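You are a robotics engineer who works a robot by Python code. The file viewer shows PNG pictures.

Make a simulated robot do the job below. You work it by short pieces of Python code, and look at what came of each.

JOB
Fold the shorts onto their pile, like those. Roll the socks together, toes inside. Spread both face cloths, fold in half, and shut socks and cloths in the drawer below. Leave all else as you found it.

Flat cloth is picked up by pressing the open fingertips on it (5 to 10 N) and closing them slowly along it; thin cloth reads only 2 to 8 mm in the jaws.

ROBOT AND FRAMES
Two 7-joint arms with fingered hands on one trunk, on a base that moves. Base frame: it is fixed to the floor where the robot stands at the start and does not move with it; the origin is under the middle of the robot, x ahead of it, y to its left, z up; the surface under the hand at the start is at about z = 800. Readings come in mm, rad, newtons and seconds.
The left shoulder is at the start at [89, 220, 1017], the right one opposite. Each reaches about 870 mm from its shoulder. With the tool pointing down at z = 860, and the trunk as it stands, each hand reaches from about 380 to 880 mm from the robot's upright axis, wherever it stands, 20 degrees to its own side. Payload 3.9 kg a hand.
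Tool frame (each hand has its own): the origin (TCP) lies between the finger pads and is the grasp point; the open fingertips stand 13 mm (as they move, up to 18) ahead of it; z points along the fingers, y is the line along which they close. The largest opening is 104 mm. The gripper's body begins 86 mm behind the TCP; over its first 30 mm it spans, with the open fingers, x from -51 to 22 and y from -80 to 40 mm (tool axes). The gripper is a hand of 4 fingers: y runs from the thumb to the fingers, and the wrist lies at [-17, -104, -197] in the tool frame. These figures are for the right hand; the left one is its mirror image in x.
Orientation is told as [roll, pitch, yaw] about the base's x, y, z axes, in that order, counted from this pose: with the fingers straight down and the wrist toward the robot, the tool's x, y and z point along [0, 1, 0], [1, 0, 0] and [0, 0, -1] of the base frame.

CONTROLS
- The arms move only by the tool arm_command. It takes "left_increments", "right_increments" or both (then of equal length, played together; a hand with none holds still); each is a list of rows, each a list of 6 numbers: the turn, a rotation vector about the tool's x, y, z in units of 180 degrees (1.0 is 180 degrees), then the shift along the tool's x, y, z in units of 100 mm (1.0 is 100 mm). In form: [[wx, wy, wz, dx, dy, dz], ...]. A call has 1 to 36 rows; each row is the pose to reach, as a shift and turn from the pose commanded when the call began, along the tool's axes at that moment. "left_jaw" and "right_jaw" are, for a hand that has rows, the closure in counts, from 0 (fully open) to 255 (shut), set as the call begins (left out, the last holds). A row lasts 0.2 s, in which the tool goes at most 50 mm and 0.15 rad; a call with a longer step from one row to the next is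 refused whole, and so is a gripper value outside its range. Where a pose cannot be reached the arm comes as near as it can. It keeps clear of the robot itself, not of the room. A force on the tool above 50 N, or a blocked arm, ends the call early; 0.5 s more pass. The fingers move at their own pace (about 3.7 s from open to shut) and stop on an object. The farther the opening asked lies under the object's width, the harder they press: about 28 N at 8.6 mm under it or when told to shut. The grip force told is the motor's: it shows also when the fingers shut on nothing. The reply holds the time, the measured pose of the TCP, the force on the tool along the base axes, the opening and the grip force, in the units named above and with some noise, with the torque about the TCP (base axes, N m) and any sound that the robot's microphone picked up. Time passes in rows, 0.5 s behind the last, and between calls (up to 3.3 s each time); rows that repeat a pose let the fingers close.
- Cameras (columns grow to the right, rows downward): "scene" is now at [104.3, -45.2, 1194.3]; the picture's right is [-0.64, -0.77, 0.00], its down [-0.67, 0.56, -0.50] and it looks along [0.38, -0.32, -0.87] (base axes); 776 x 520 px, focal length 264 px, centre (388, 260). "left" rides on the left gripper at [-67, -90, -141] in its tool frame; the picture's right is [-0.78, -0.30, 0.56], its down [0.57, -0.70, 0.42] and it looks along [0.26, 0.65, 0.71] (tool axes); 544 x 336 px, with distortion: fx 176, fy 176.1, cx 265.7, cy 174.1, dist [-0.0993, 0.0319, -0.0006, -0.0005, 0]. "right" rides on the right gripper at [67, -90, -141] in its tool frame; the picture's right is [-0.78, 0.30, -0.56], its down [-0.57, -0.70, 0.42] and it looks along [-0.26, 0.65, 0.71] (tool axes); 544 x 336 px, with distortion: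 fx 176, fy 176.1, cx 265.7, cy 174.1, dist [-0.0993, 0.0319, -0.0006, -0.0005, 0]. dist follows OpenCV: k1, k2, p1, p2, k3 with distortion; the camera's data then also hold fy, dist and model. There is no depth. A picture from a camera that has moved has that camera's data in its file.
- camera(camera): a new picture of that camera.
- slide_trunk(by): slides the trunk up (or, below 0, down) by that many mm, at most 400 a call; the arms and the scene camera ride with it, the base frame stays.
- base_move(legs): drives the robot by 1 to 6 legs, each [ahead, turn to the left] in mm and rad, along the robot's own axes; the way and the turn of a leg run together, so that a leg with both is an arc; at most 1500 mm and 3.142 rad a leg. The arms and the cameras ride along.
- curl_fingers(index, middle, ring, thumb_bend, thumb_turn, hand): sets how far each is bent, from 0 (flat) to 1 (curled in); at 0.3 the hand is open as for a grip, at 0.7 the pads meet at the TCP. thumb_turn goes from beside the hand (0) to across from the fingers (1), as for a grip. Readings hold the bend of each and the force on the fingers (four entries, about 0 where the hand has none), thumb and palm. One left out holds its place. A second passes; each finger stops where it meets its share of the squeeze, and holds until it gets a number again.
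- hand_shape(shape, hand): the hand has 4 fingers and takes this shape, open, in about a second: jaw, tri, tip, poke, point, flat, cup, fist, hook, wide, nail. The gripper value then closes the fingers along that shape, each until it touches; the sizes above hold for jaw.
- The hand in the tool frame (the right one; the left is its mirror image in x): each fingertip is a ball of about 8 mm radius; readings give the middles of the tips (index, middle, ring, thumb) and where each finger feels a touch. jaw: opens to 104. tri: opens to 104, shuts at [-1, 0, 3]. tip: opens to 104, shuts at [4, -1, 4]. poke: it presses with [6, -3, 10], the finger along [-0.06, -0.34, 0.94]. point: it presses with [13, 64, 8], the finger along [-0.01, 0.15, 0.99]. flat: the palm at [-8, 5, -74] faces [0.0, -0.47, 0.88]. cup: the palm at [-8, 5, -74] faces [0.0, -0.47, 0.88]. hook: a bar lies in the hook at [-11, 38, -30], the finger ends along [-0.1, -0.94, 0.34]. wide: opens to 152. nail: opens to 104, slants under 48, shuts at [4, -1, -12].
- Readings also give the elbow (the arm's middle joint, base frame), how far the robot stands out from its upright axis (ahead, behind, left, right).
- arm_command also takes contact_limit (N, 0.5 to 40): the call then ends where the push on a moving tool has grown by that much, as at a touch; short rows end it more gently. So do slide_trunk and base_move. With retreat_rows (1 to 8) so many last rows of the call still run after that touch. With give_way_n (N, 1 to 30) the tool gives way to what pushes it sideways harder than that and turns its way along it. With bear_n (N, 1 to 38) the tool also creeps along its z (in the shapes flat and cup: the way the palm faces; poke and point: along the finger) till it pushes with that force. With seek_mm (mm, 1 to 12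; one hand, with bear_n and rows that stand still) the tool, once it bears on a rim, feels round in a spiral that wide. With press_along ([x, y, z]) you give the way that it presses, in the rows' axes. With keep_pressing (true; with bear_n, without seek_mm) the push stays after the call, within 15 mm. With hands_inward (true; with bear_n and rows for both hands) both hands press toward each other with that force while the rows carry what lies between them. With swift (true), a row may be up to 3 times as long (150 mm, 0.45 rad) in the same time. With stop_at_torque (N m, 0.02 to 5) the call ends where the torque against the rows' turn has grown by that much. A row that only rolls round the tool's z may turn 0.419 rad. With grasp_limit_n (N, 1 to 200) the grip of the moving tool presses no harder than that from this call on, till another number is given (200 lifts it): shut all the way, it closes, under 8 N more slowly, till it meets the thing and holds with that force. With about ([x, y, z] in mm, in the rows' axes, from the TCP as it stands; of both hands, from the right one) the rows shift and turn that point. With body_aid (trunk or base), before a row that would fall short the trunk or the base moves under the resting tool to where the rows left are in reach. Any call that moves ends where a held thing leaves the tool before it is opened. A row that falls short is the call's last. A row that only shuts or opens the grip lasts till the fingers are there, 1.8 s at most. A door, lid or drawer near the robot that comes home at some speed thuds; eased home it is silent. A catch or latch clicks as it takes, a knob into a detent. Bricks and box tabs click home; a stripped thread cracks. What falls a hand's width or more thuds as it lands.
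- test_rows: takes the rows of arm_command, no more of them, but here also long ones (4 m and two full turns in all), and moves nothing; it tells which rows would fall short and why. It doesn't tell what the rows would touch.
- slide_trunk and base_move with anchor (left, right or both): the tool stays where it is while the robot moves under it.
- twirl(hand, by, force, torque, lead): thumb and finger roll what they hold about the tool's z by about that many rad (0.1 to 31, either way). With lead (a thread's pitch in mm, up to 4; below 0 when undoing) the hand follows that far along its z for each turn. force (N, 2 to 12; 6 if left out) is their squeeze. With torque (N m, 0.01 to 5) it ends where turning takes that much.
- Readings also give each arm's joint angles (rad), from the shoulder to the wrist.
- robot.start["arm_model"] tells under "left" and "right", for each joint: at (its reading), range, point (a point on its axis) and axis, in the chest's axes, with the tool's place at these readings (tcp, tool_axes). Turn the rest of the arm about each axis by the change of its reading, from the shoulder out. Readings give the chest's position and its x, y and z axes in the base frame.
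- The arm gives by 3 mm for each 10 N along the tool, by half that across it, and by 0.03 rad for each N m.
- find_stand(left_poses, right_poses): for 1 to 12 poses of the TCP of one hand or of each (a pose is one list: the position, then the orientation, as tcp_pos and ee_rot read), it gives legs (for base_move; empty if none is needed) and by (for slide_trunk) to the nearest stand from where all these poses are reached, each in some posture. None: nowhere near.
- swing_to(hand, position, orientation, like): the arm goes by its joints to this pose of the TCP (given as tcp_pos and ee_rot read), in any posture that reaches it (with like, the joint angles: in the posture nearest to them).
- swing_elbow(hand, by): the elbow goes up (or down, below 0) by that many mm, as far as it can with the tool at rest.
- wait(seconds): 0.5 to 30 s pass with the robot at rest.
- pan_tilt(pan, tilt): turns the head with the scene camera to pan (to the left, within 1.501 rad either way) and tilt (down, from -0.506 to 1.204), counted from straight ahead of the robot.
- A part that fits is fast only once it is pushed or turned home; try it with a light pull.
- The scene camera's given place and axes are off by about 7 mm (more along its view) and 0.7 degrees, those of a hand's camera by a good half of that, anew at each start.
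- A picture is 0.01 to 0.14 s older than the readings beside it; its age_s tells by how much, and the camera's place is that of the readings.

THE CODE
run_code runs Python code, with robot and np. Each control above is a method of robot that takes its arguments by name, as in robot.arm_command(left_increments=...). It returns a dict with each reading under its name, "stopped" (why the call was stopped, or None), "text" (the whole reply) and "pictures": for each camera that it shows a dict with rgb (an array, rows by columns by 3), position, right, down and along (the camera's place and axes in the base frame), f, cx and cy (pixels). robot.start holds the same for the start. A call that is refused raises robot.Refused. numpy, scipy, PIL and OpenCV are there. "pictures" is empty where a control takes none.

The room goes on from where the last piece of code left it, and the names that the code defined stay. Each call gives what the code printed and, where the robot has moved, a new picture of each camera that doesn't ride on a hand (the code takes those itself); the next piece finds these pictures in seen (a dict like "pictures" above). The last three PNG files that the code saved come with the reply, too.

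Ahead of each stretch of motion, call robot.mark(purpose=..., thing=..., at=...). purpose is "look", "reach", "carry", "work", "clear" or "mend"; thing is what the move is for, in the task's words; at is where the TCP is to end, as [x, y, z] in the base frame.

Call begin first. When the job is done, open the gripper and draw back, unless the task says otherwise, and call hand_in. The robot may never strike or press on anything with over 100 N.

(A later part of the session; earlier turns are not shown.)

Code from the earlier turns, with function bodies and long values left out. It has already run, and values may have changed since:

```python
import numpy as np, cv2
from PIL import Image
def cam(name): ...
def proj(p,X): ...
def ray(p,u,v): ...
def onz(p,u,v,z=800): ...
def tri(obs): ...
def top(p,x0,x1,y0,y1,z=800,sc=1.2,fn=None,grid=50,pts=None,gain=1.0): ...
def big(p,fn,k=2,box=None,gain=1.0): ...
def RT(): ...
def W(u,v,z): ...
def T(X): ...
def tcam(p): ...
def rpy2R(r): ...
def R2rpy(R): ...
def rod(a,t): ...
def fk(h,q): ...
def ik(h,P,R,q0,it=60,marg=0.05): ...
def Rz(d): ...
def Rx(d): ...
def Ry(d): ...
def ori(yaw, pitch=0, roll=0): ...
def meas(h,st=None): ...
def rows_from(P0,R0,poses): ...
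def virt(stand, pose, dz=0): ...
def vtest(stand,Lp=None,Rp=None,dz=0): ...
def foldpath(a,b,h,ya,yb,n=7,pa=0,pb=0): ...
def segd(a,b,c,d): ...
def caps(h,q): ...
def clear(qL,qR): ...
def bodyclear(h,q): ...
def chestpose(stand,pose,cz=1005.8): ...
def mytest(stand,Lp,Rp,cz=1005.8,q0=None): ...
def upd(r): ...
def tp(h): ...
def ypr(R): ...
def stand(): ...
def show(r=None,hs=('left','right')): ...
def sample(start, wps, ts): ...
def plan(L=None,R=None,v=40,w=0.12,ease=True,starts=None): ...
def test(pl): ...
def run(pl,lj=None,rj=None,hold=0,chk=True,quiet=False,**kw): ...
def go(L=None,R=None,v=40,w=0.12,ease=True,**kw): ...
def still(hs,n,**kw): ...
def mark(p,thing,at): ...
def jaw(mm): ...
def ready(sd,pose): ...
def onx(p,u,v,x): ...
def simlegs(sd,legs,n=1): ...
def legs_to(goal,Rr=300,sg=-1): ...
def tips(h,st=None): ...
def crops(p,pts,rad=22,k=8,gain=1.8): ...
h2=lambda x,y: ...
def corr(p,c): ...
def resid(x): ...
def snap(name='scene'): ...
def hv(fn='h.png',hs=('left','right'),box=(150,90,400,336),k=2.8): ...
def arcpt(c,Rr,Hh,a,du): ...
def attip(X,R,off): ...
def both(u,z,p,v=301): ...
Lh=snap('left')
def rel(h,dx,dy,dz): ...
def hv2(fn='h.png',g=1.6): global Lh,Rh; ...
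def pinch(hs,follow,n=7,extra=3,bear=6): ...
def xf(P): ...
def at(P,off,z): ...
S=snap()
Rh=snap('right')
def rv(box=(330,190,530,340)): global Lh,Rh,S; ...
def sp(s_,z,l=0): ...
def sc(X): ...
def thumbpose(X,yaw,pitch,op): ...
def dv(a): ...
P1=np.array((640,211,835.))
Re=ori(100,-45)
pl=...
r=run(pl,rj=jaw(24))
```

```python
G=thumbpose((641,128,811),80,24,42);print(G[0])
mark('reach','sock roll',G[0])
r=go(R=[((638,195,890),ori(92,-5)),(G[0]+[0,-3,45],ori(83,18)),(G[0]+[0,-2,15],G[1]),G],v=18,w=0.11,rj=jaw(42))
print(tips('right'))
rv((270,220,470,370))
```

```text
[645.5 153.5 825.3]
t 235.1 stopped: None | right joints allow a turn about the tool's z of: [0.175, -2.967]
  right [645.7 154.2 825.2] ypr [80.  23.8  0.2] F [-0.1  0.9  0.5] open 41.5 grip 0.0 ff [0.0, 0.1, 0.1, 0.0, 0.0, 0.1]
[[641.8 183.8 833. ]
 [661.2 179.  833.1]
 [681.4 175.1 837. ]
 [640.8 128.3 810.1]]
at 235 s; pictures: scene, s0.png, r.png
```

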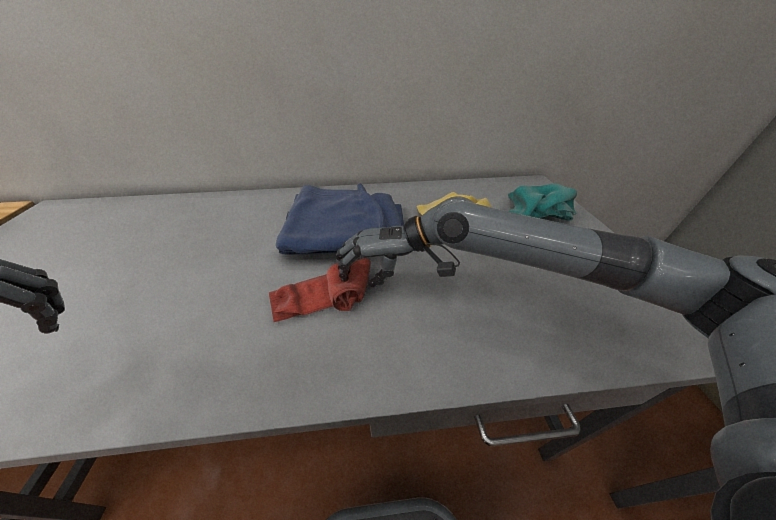

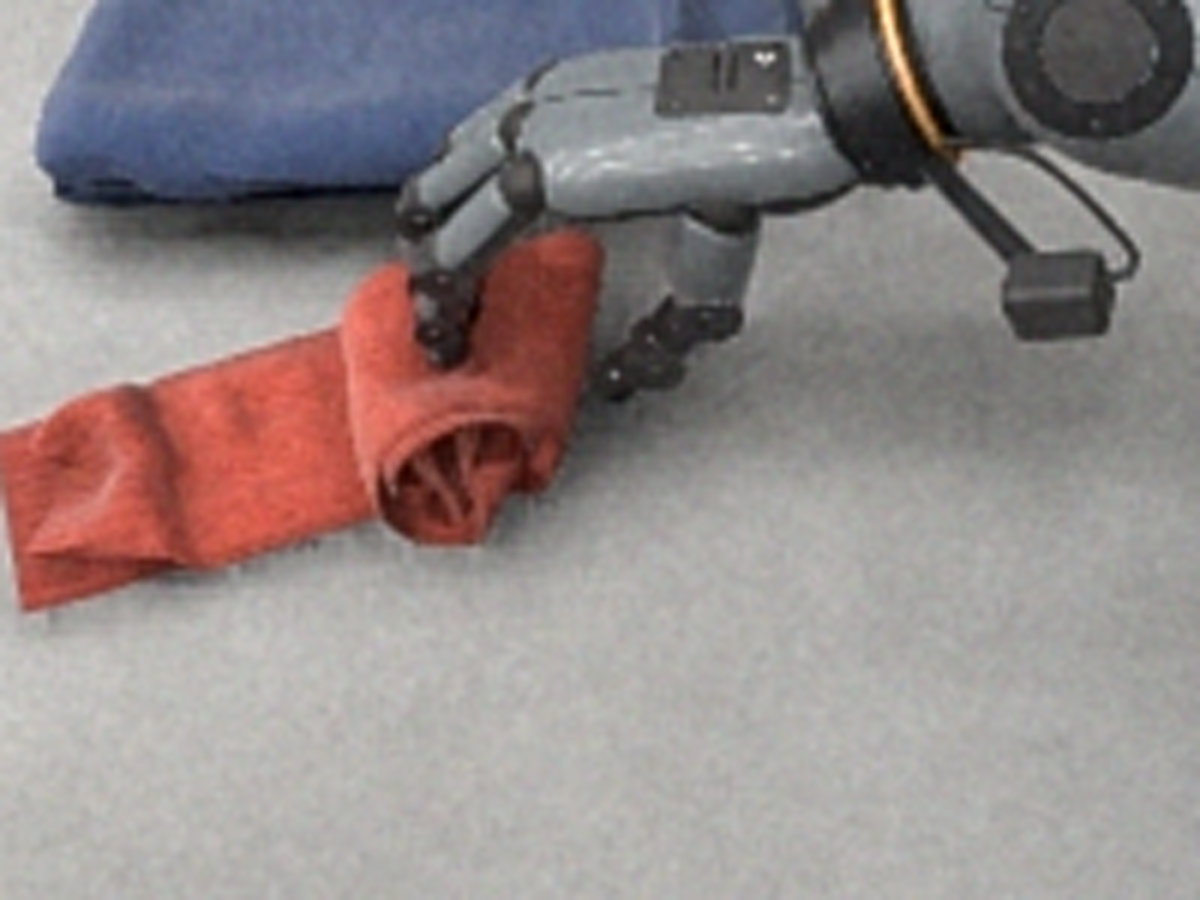

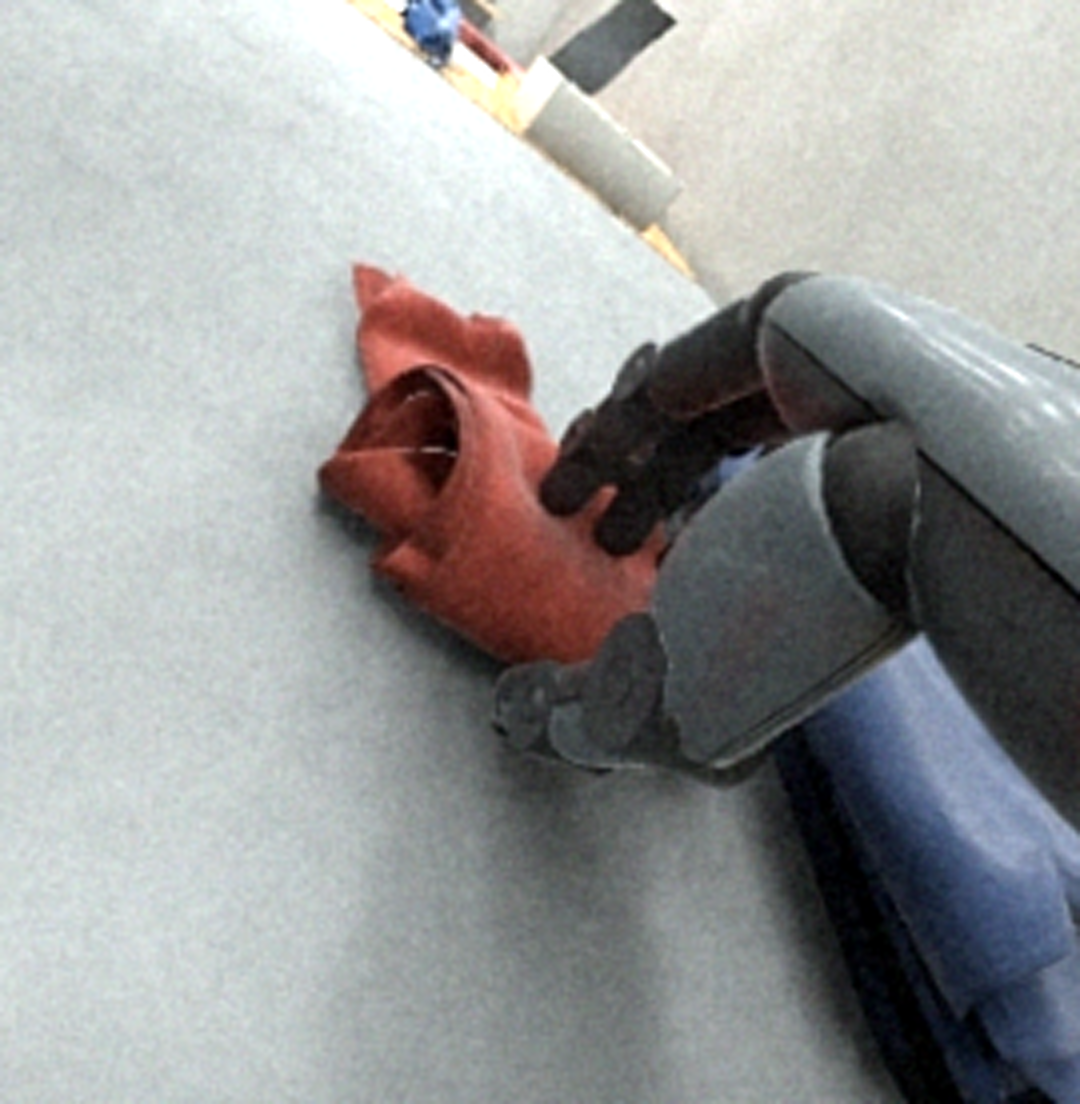

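```python
mark('work','roll the socks together',(632,255,850))
P,R=tp('right')
r=go(R=[(P+dv(80)*10+[0,0,-4.5],R)],v=2.2,ease=False,rj=jaw(13),hold=2)
print(tips('right'))
rv((270,220,470,370))
```

```text
t 237.0 stopped: None | right joints allow a turn about the tool's z of: [0.175, -2.967]
  right [648.1 163.4 821.1] ypr [80.1 23.8  0.1] F [-0.2  0.3  2.4] open 10.1 grip 2.1 ff [0.1, 0.0, 0.1, 0.1, 0.0, 0.0]
[[642.1 176.5 822.8]
 [662.  174.6 822.3]
 [679.3 166.3 824.8]
 [646.3 154.5 814.9]]
at 237 s; pictures: scene, s0.png, r.png
```

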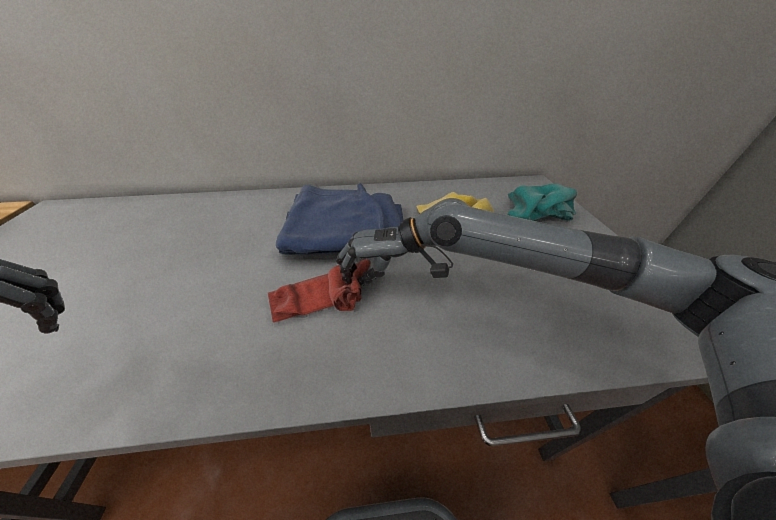

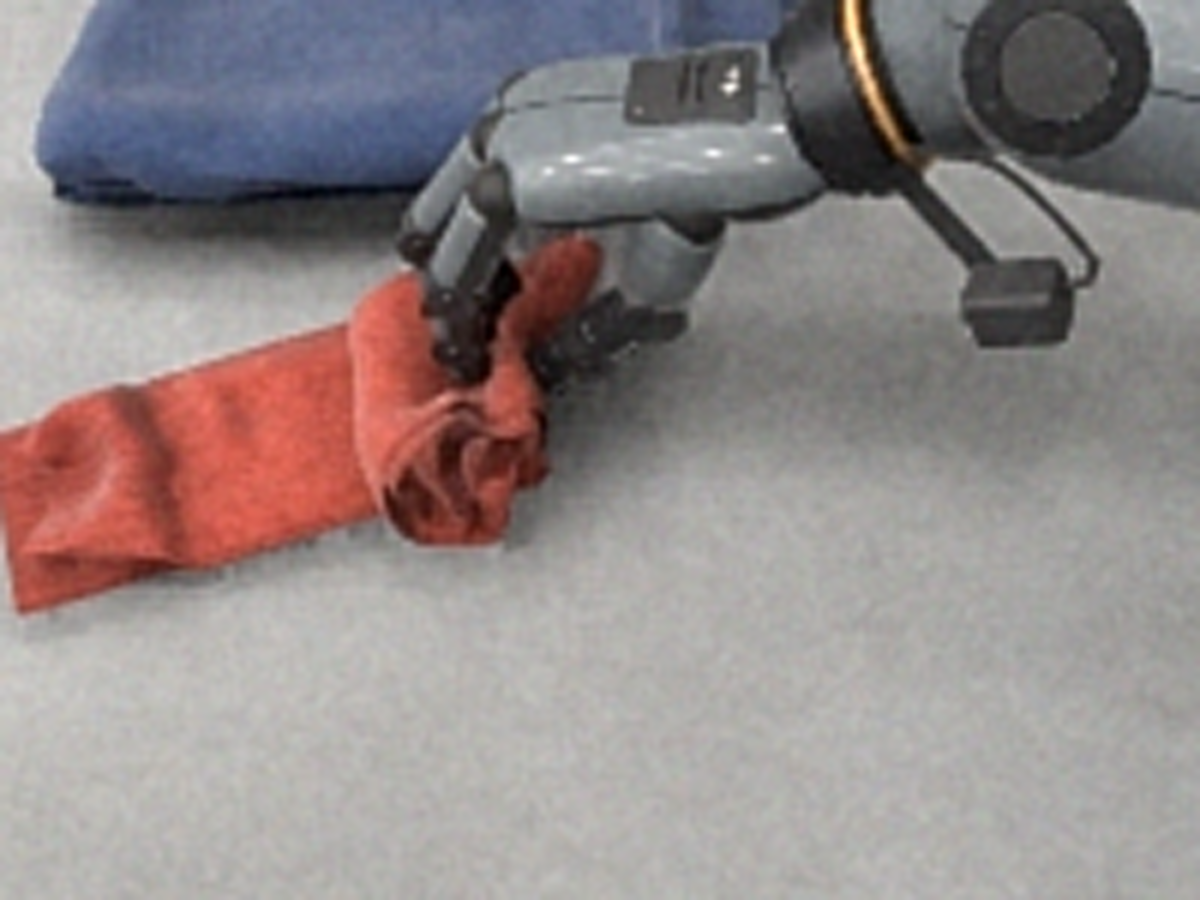

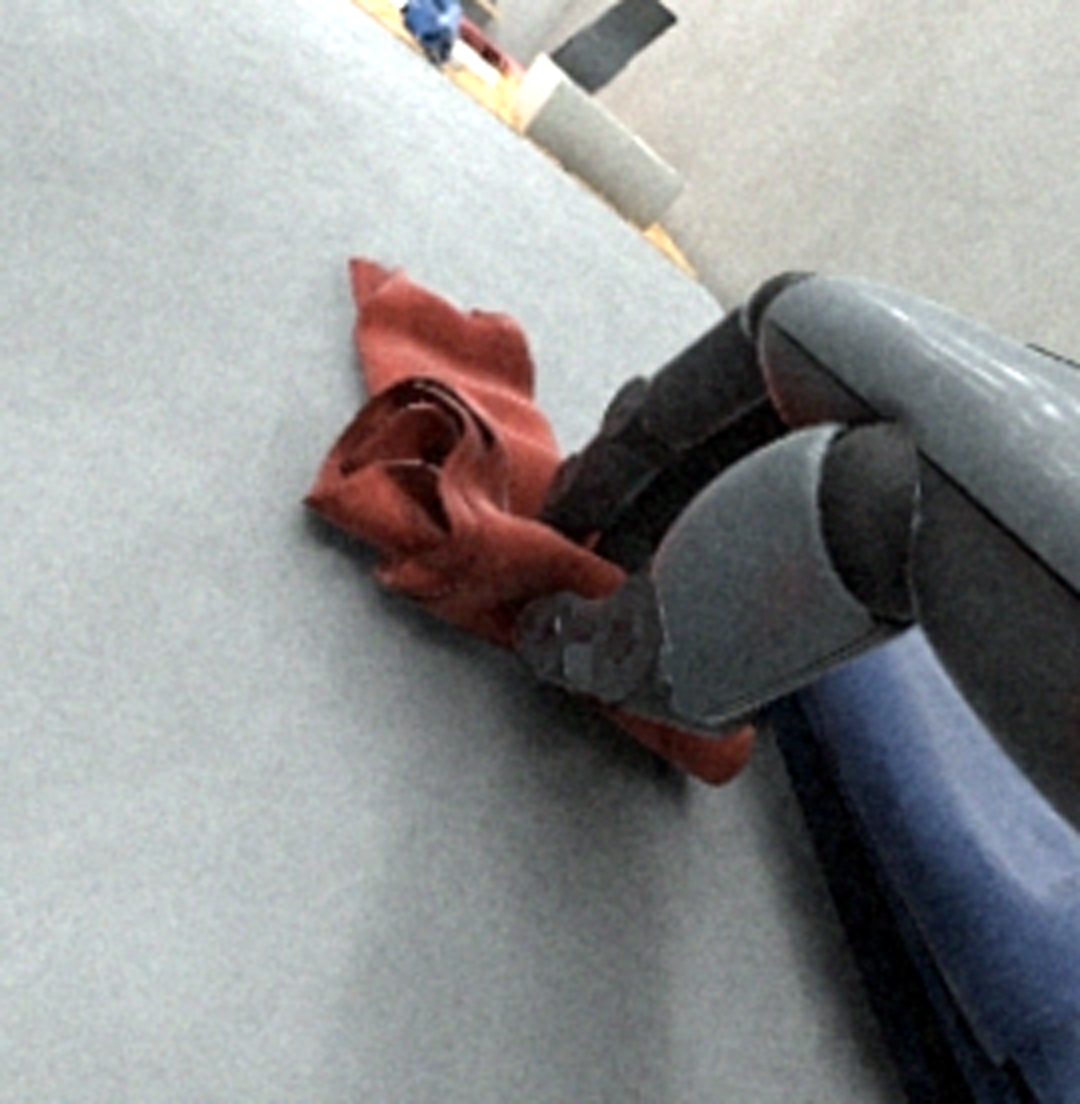

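```python
r=go(R=[((647,176,843),ori(86,5)),((642,210,858),ori(96,-18)),((634,254,853),ori(106,-40))],v=9,w=0.09)
rv((240,220,440,370))
big(Lh,'l.png',4,box=(150,40,400,240),gain=1.5)
```

```text
t 240.9 stopped: None | right joints allow a turn about the tool's z of: [2.269, -0.698]
  right [634.  254.4 853. ] ypr [106.  -39.9  -0.3] F [ 1.2 -2.1  0.4] open 7.8 grip 0.5 ff [0.0, 0.1, 0.0, 0.0, 0.0, 0.0]
at 241 s; pictures: scene, s0.png, r.png, l.png
```

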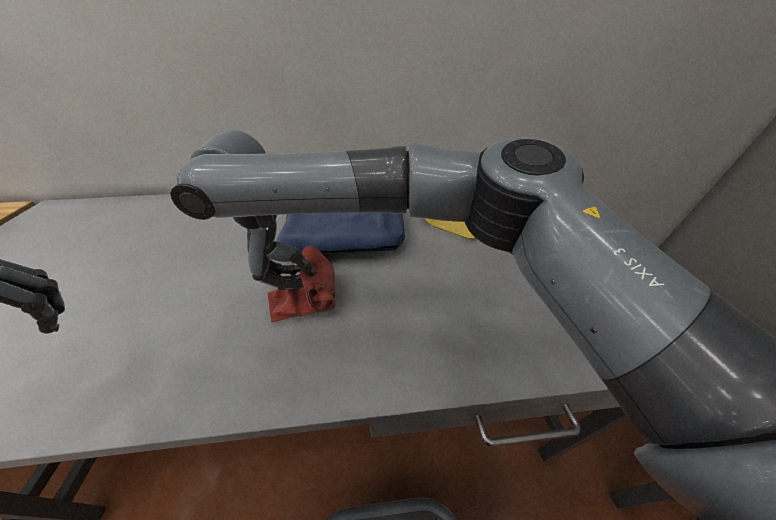

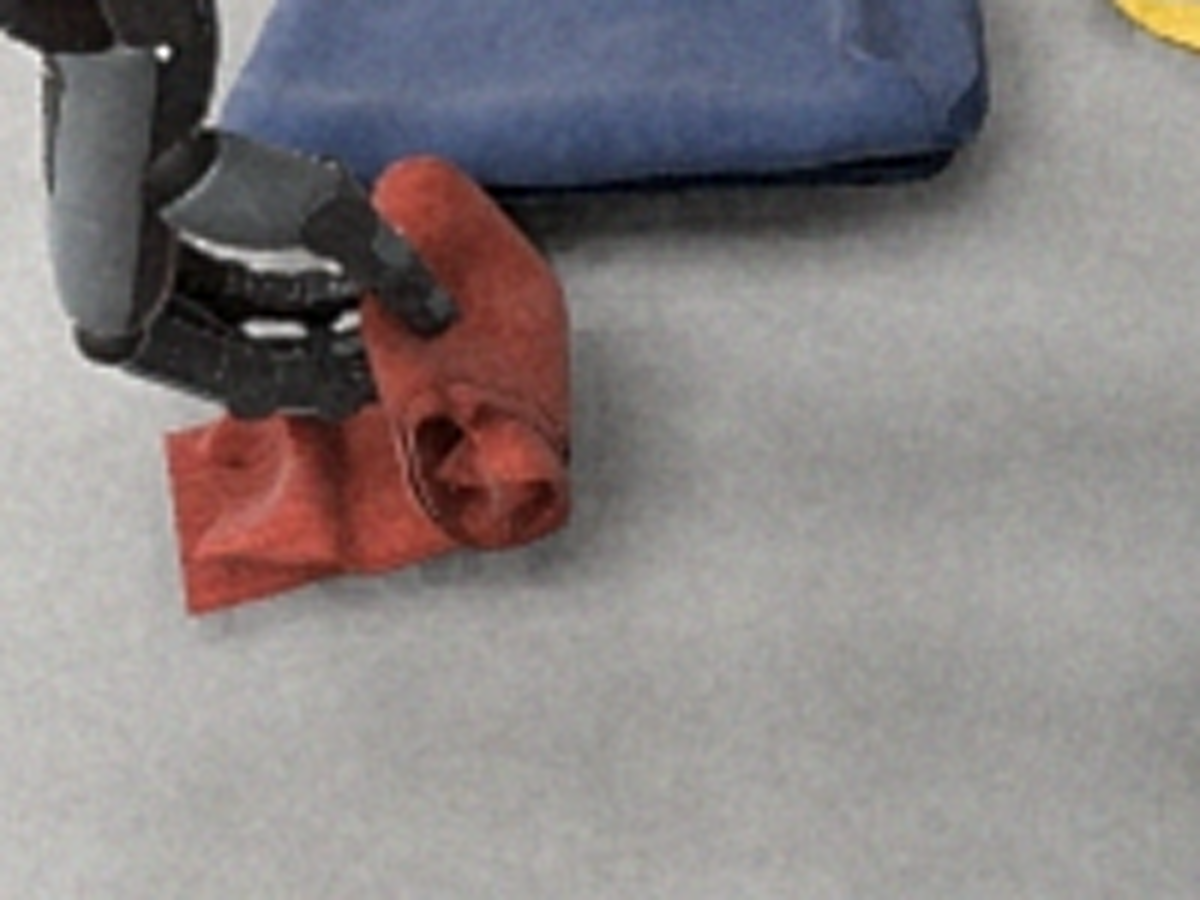

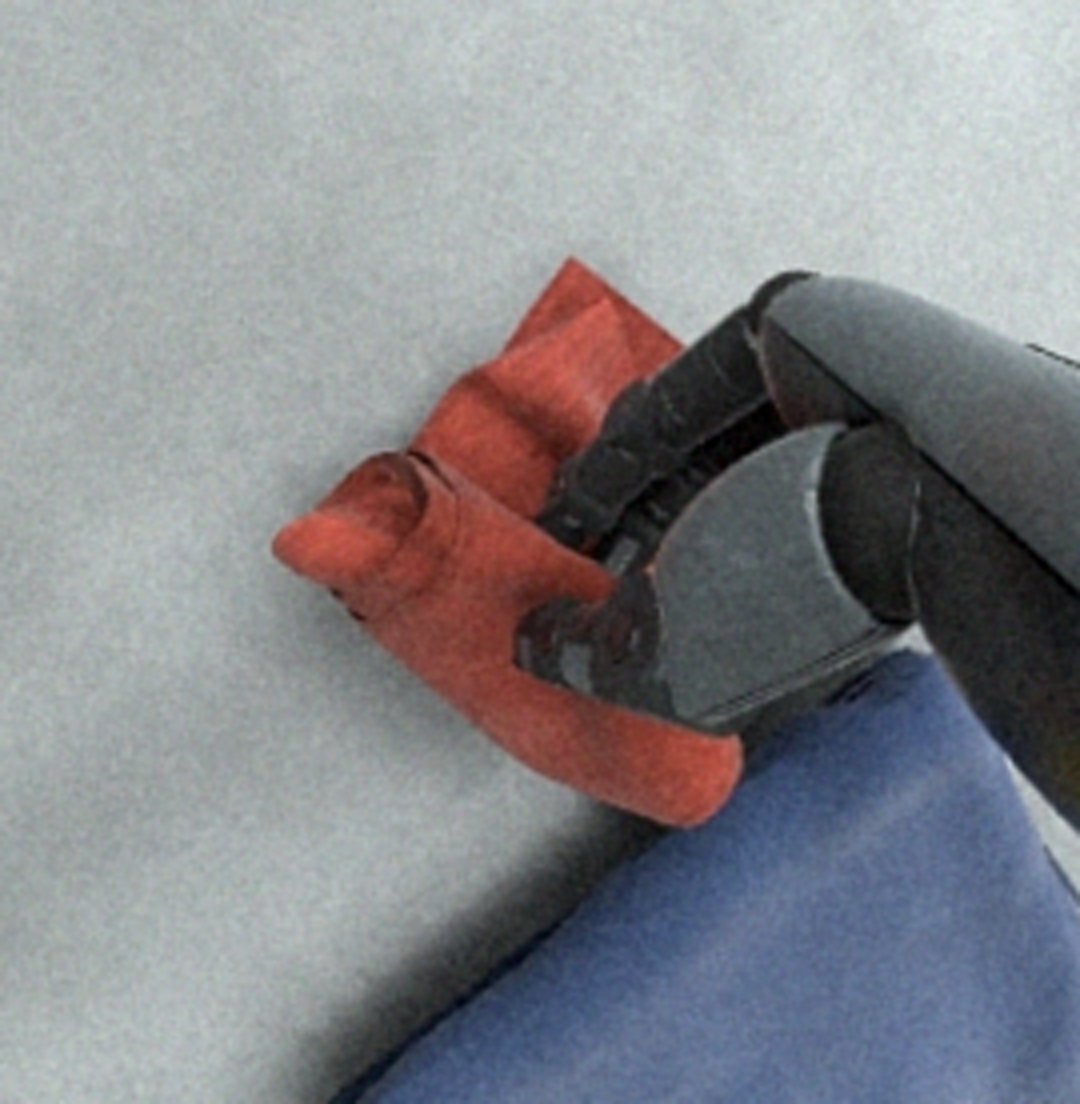

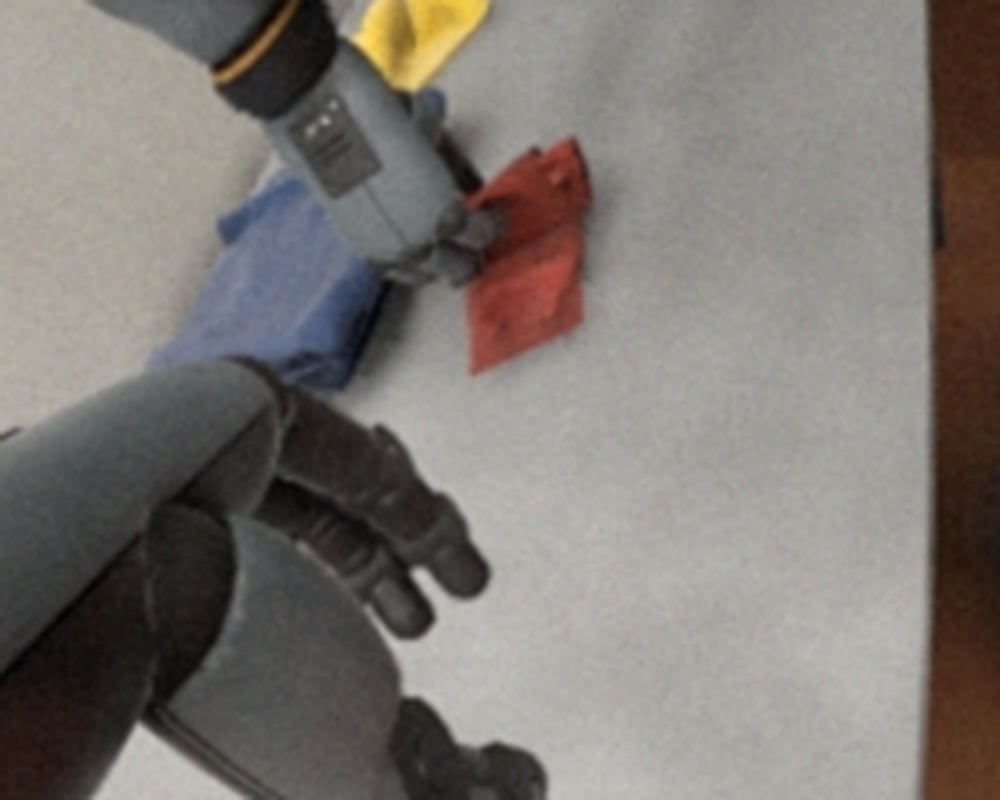

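```python
mark('work','roll the socks together',(625,288,841))
r=go(R=[((629,274,849),ori(108,-47)),((625,288,841),ori(109,-52))],v=7,w=0.08)
rv((230,220,430,370))
big(Lh,'l.png',4,box=(150,40,400,240),gain=1.5)
```

```text
t 242.7 stopped: None | right joints allow a turn about the tool's z of: [1.396, -0.175]
  right [624.8 288.3 840.9] ypr [108.9 -52.3   0.2] F [ 1.9 -1.9  0.2] open 7.8 grip 0.5 ff [0.0, 0.1, 0.0, 0.0, 0.0, 0.0]
at 243 s; pictures: scene, s0.png, r.png, l.png
```

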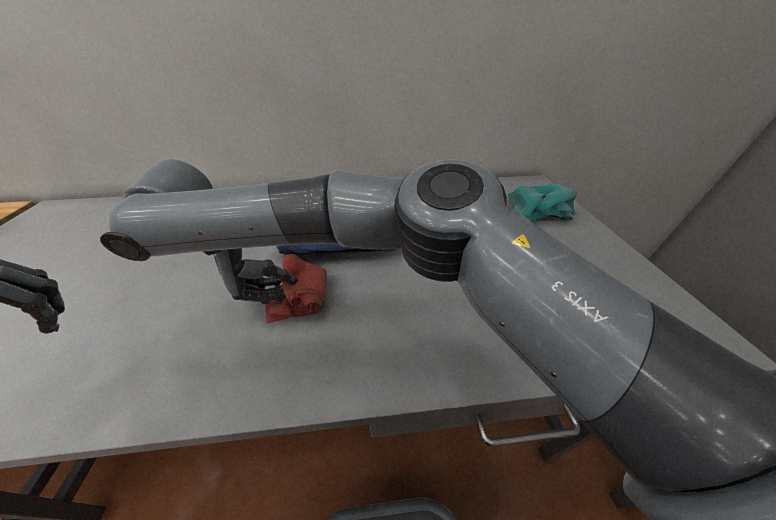

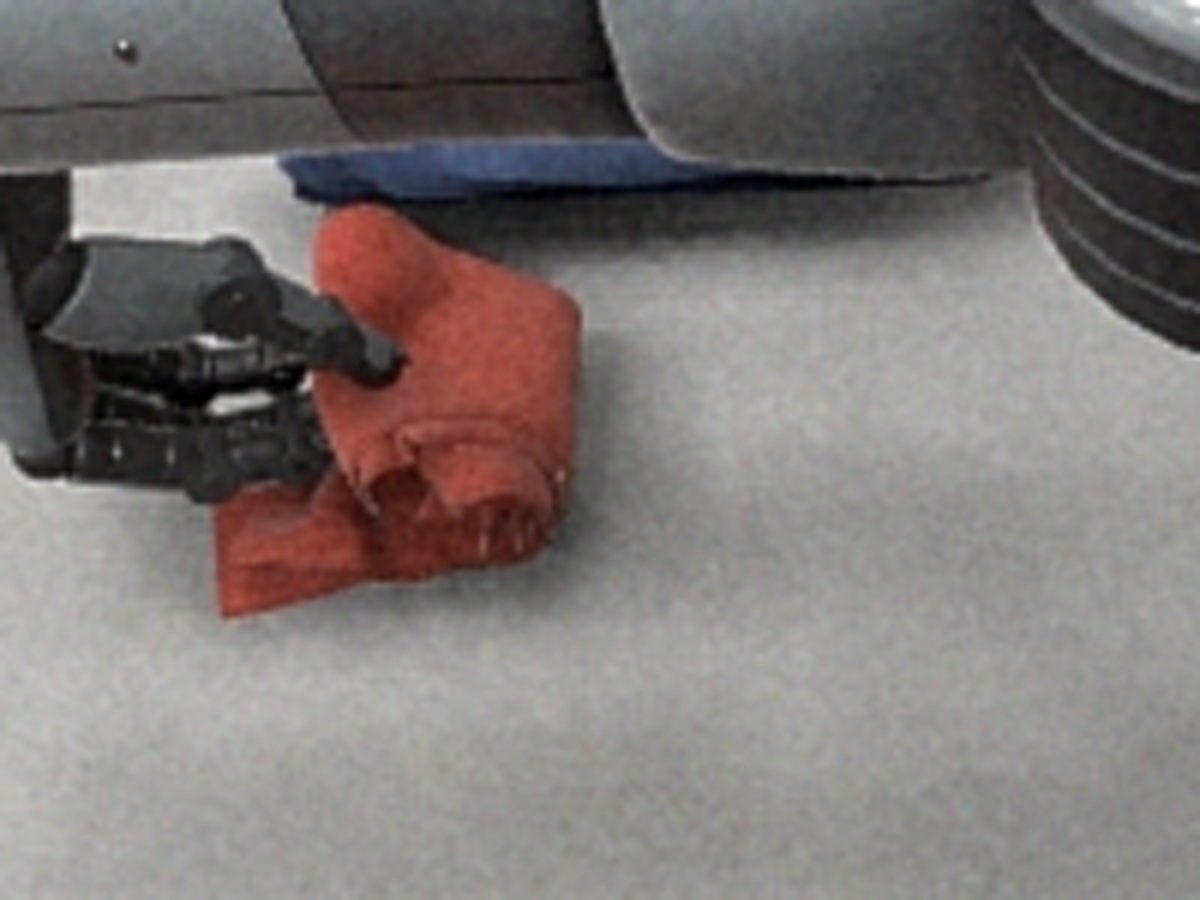

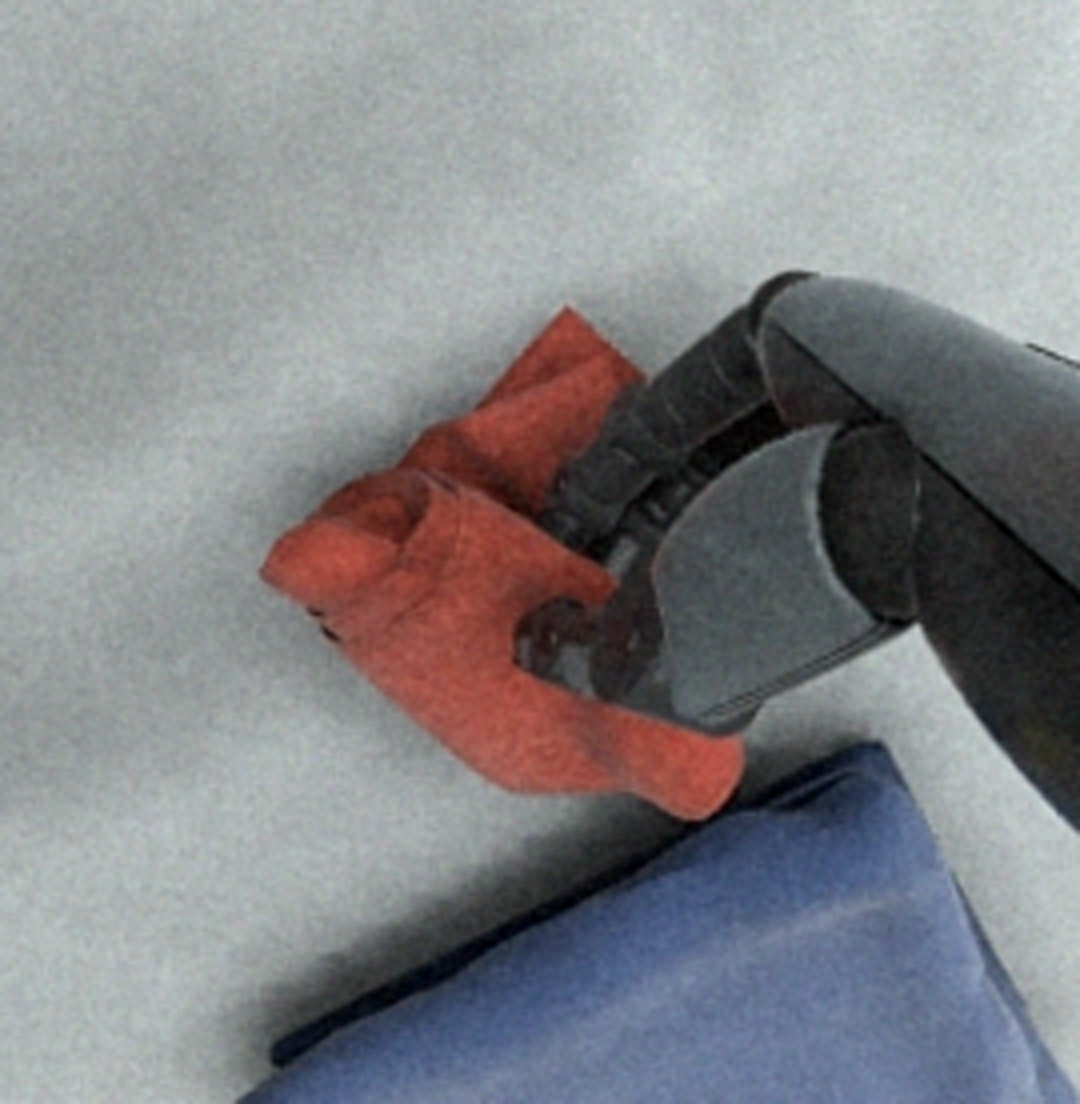

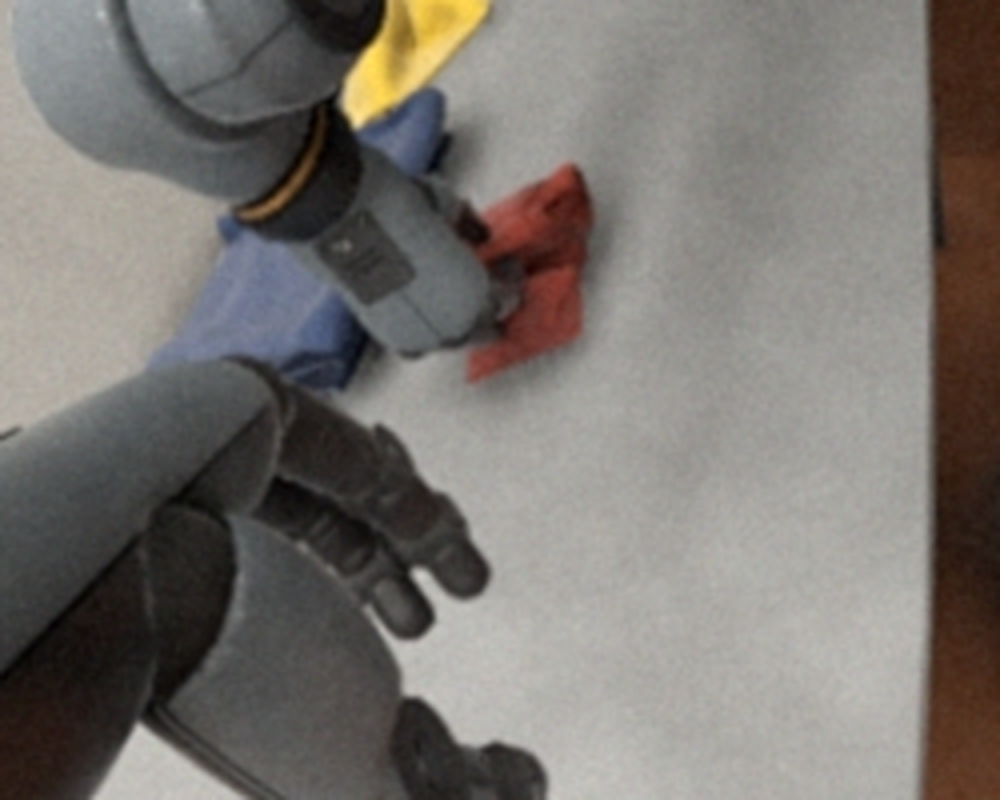

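```python
mark('clear','socks',(615,318,895))
r=go(R=[((624,291,846),ori(109,-52)),((614,321,860),ori(109,-47)),((615,318,897),ori(107,-25))],v=10,w=0.09,rj=jaw(22))
rv((230,220,430,370))
top(S,450,850,0,500,z=805,sc=2,fn='t.png',gain=1.3)
```

```text
t 245.4 stopped: None | right joints allow a turn about the tool's z of: [1.92, -0.524]
  right [614.9 317.1 897.6] ypr [107.1 -24.9   0.1] F [ 1.  -0.8  0.3] open 20.6 grip 0.2 ff [0.0, 0.0, 0.0, 0.0, 0.1, 0.1]
at 245 s; pictures: scene, s0.png, r.png, t.png
```

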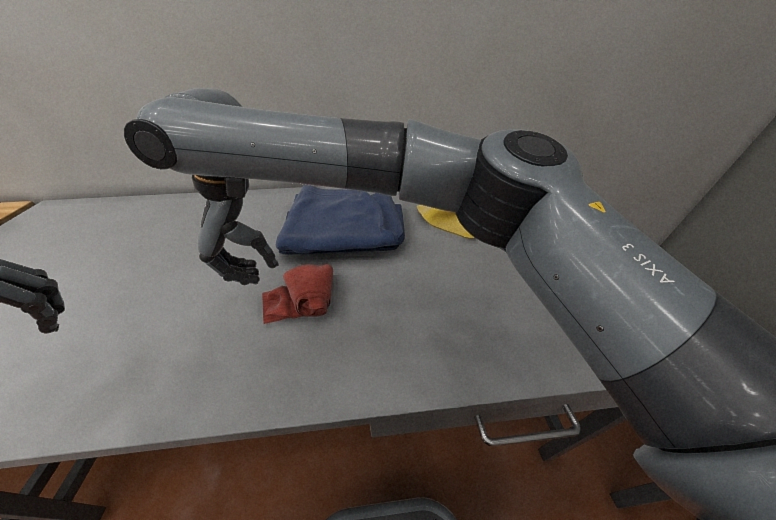

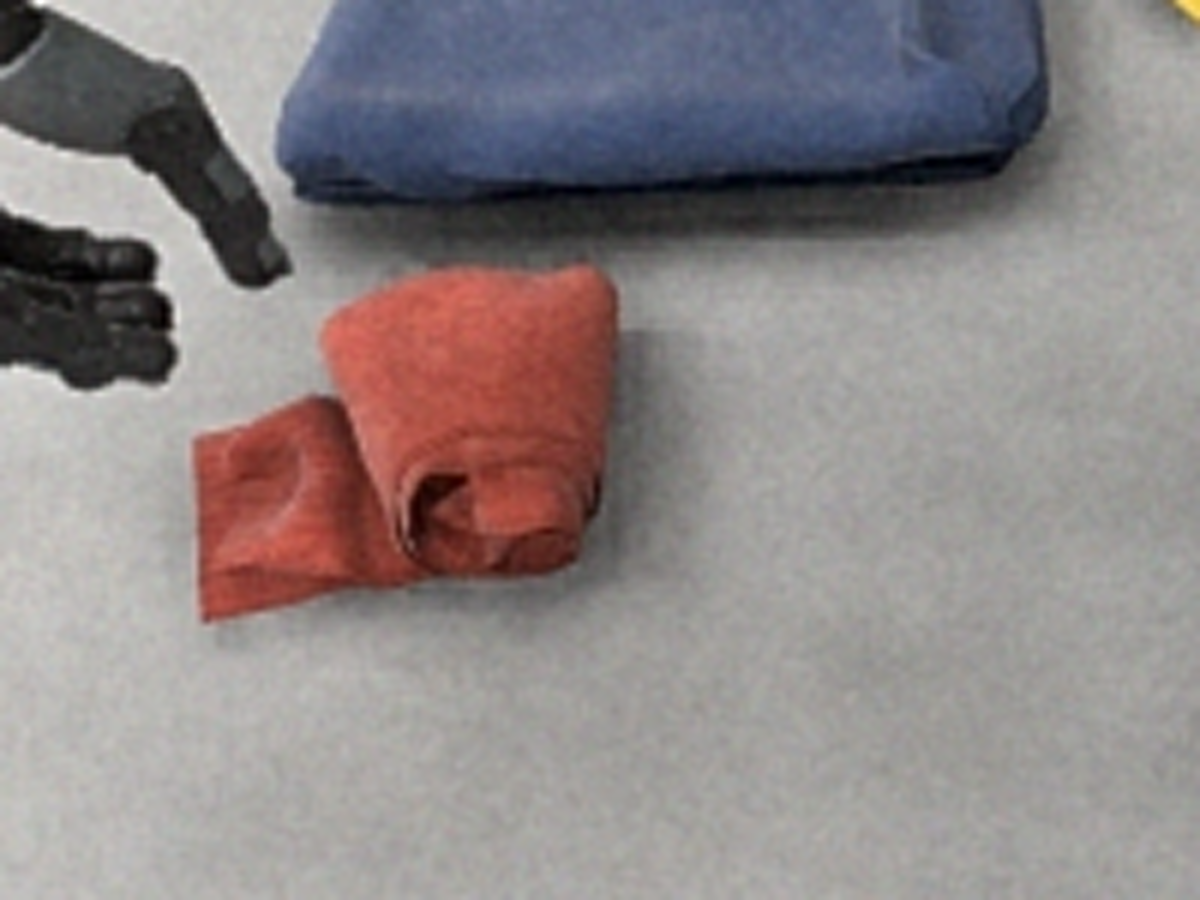

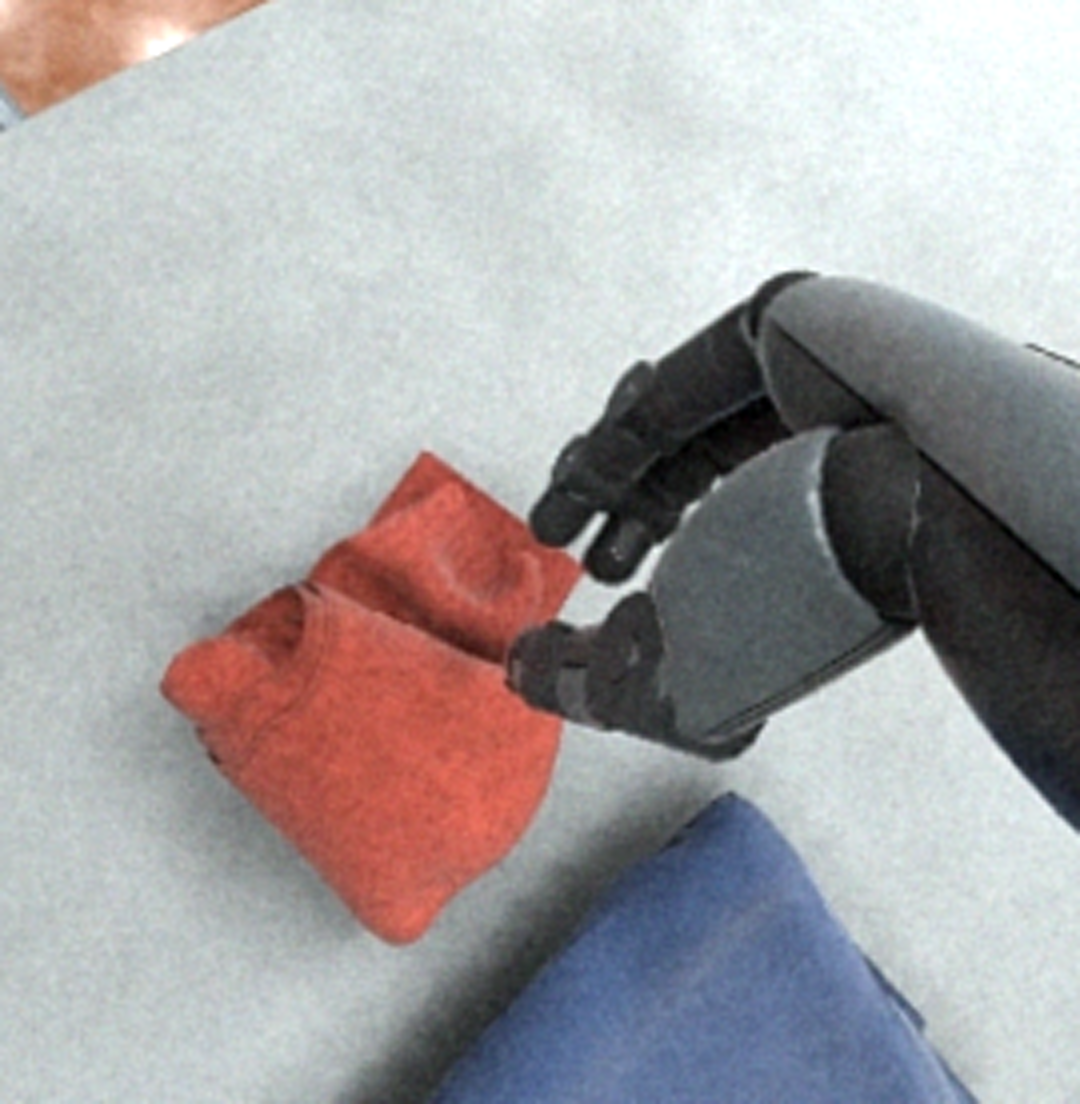

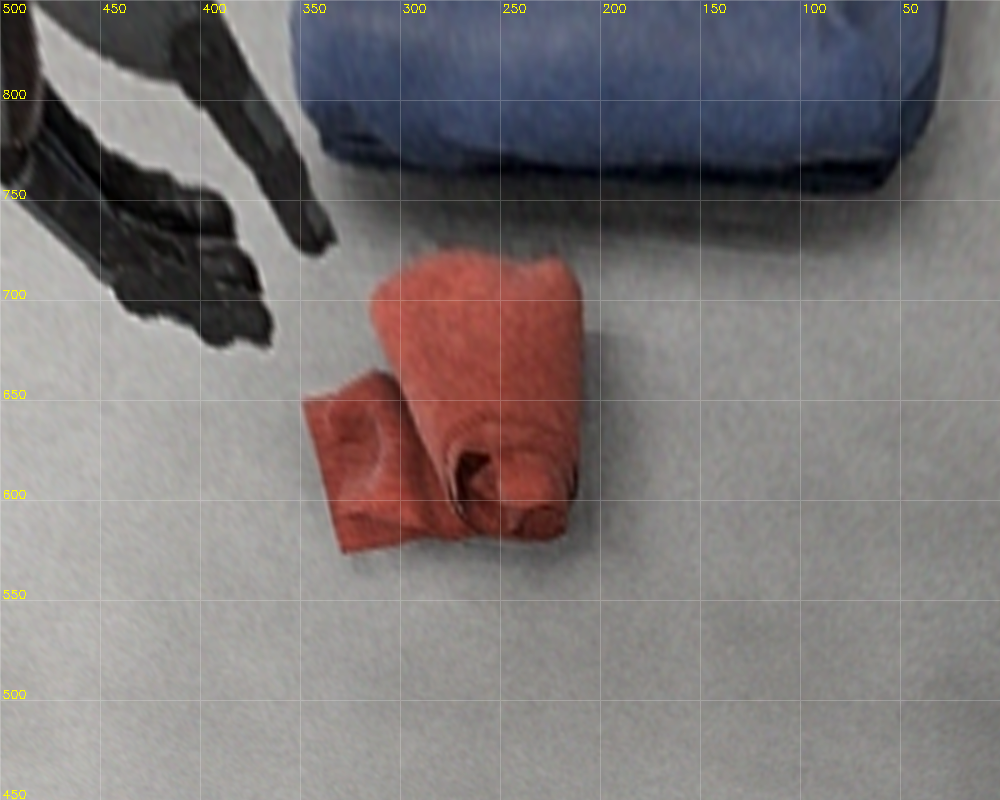

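```python
Rg=ori(-88,-26)
G=attip((626,198,811.5),Rg,[0,21+8.5,3.5]);print(G[0])
mark('reach','sock roll',G[0])
pl=plan(L=[((505,535,938),ori(-56)),((590,380,915),ori(-75,-8)),(G[0]+[0,0,55],ori(-86,-22)),(G[0]+[0,-2,16],Rg),G],
        R=[((630,190,925),ori(85,-10)),((660,-20,945),ori(45,0)),((680,-150,950),ori(20,6)),((685,-175,950),ori(14,8)),((685,-180,950),ori(12,8))],v=32,w=0.12)
print(len(pl['left']),test(pl))
r=run(pl,lj=jaw(42),rj=jaw(40))
print(tips('left'))
def lv(box,g=1.5):
    global S,Rh,Lh
    S=snap();Rh=snap('right');Lh=snap('left')
    f=lambda p,b,k,g:cv2.resize(np.clip(p['rgb'][b[1]:b[3],b[0]:b[2]]*g,0,255).astype(np.uint8),None,fx=k,fy=k,interpolation=cv2.INTER_CUBIC)
    Image.fromarray(f(S,box,6,1.5)).save('s0.png');Image.fromarray(f(Lh,(140,60,410,336),4,g)).save('l.png')
lv((210,220,410,370))
```

```text
[625.1 223.  827.6]
20 every row is in reach
t 249.9 stopped: None | left joints allow a turn about the tool's z of: [2.793, -3.142] right joints allow a turn about the tool's z of: [2.443, -3.316]
  left [624.8 223.3 825.7] ypr [-88.2 -26.4  -0.1] F [0.2 0.3 0.9] open 41.2 grip 0.1 ff [0.0, 0.0, 0.0, 0.0, 0.0, 0.1]
  right [ 686.7 -179.6  948. ] ypr [12.1  8.4  0.3] F [0.3 0.1 0.5] open 39.1 grip 0.2 ff [0.0, 0.0, 0.1, 0.0, 0.1, 0.0]
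[[616.4 198.5 809. ]
 [636.9 199.9 809.2]
 [656.9 198.7 812.9]
 [624.2 251.1 836.9]]
at 250 s; pictures: scene, s0.png, l.png
```

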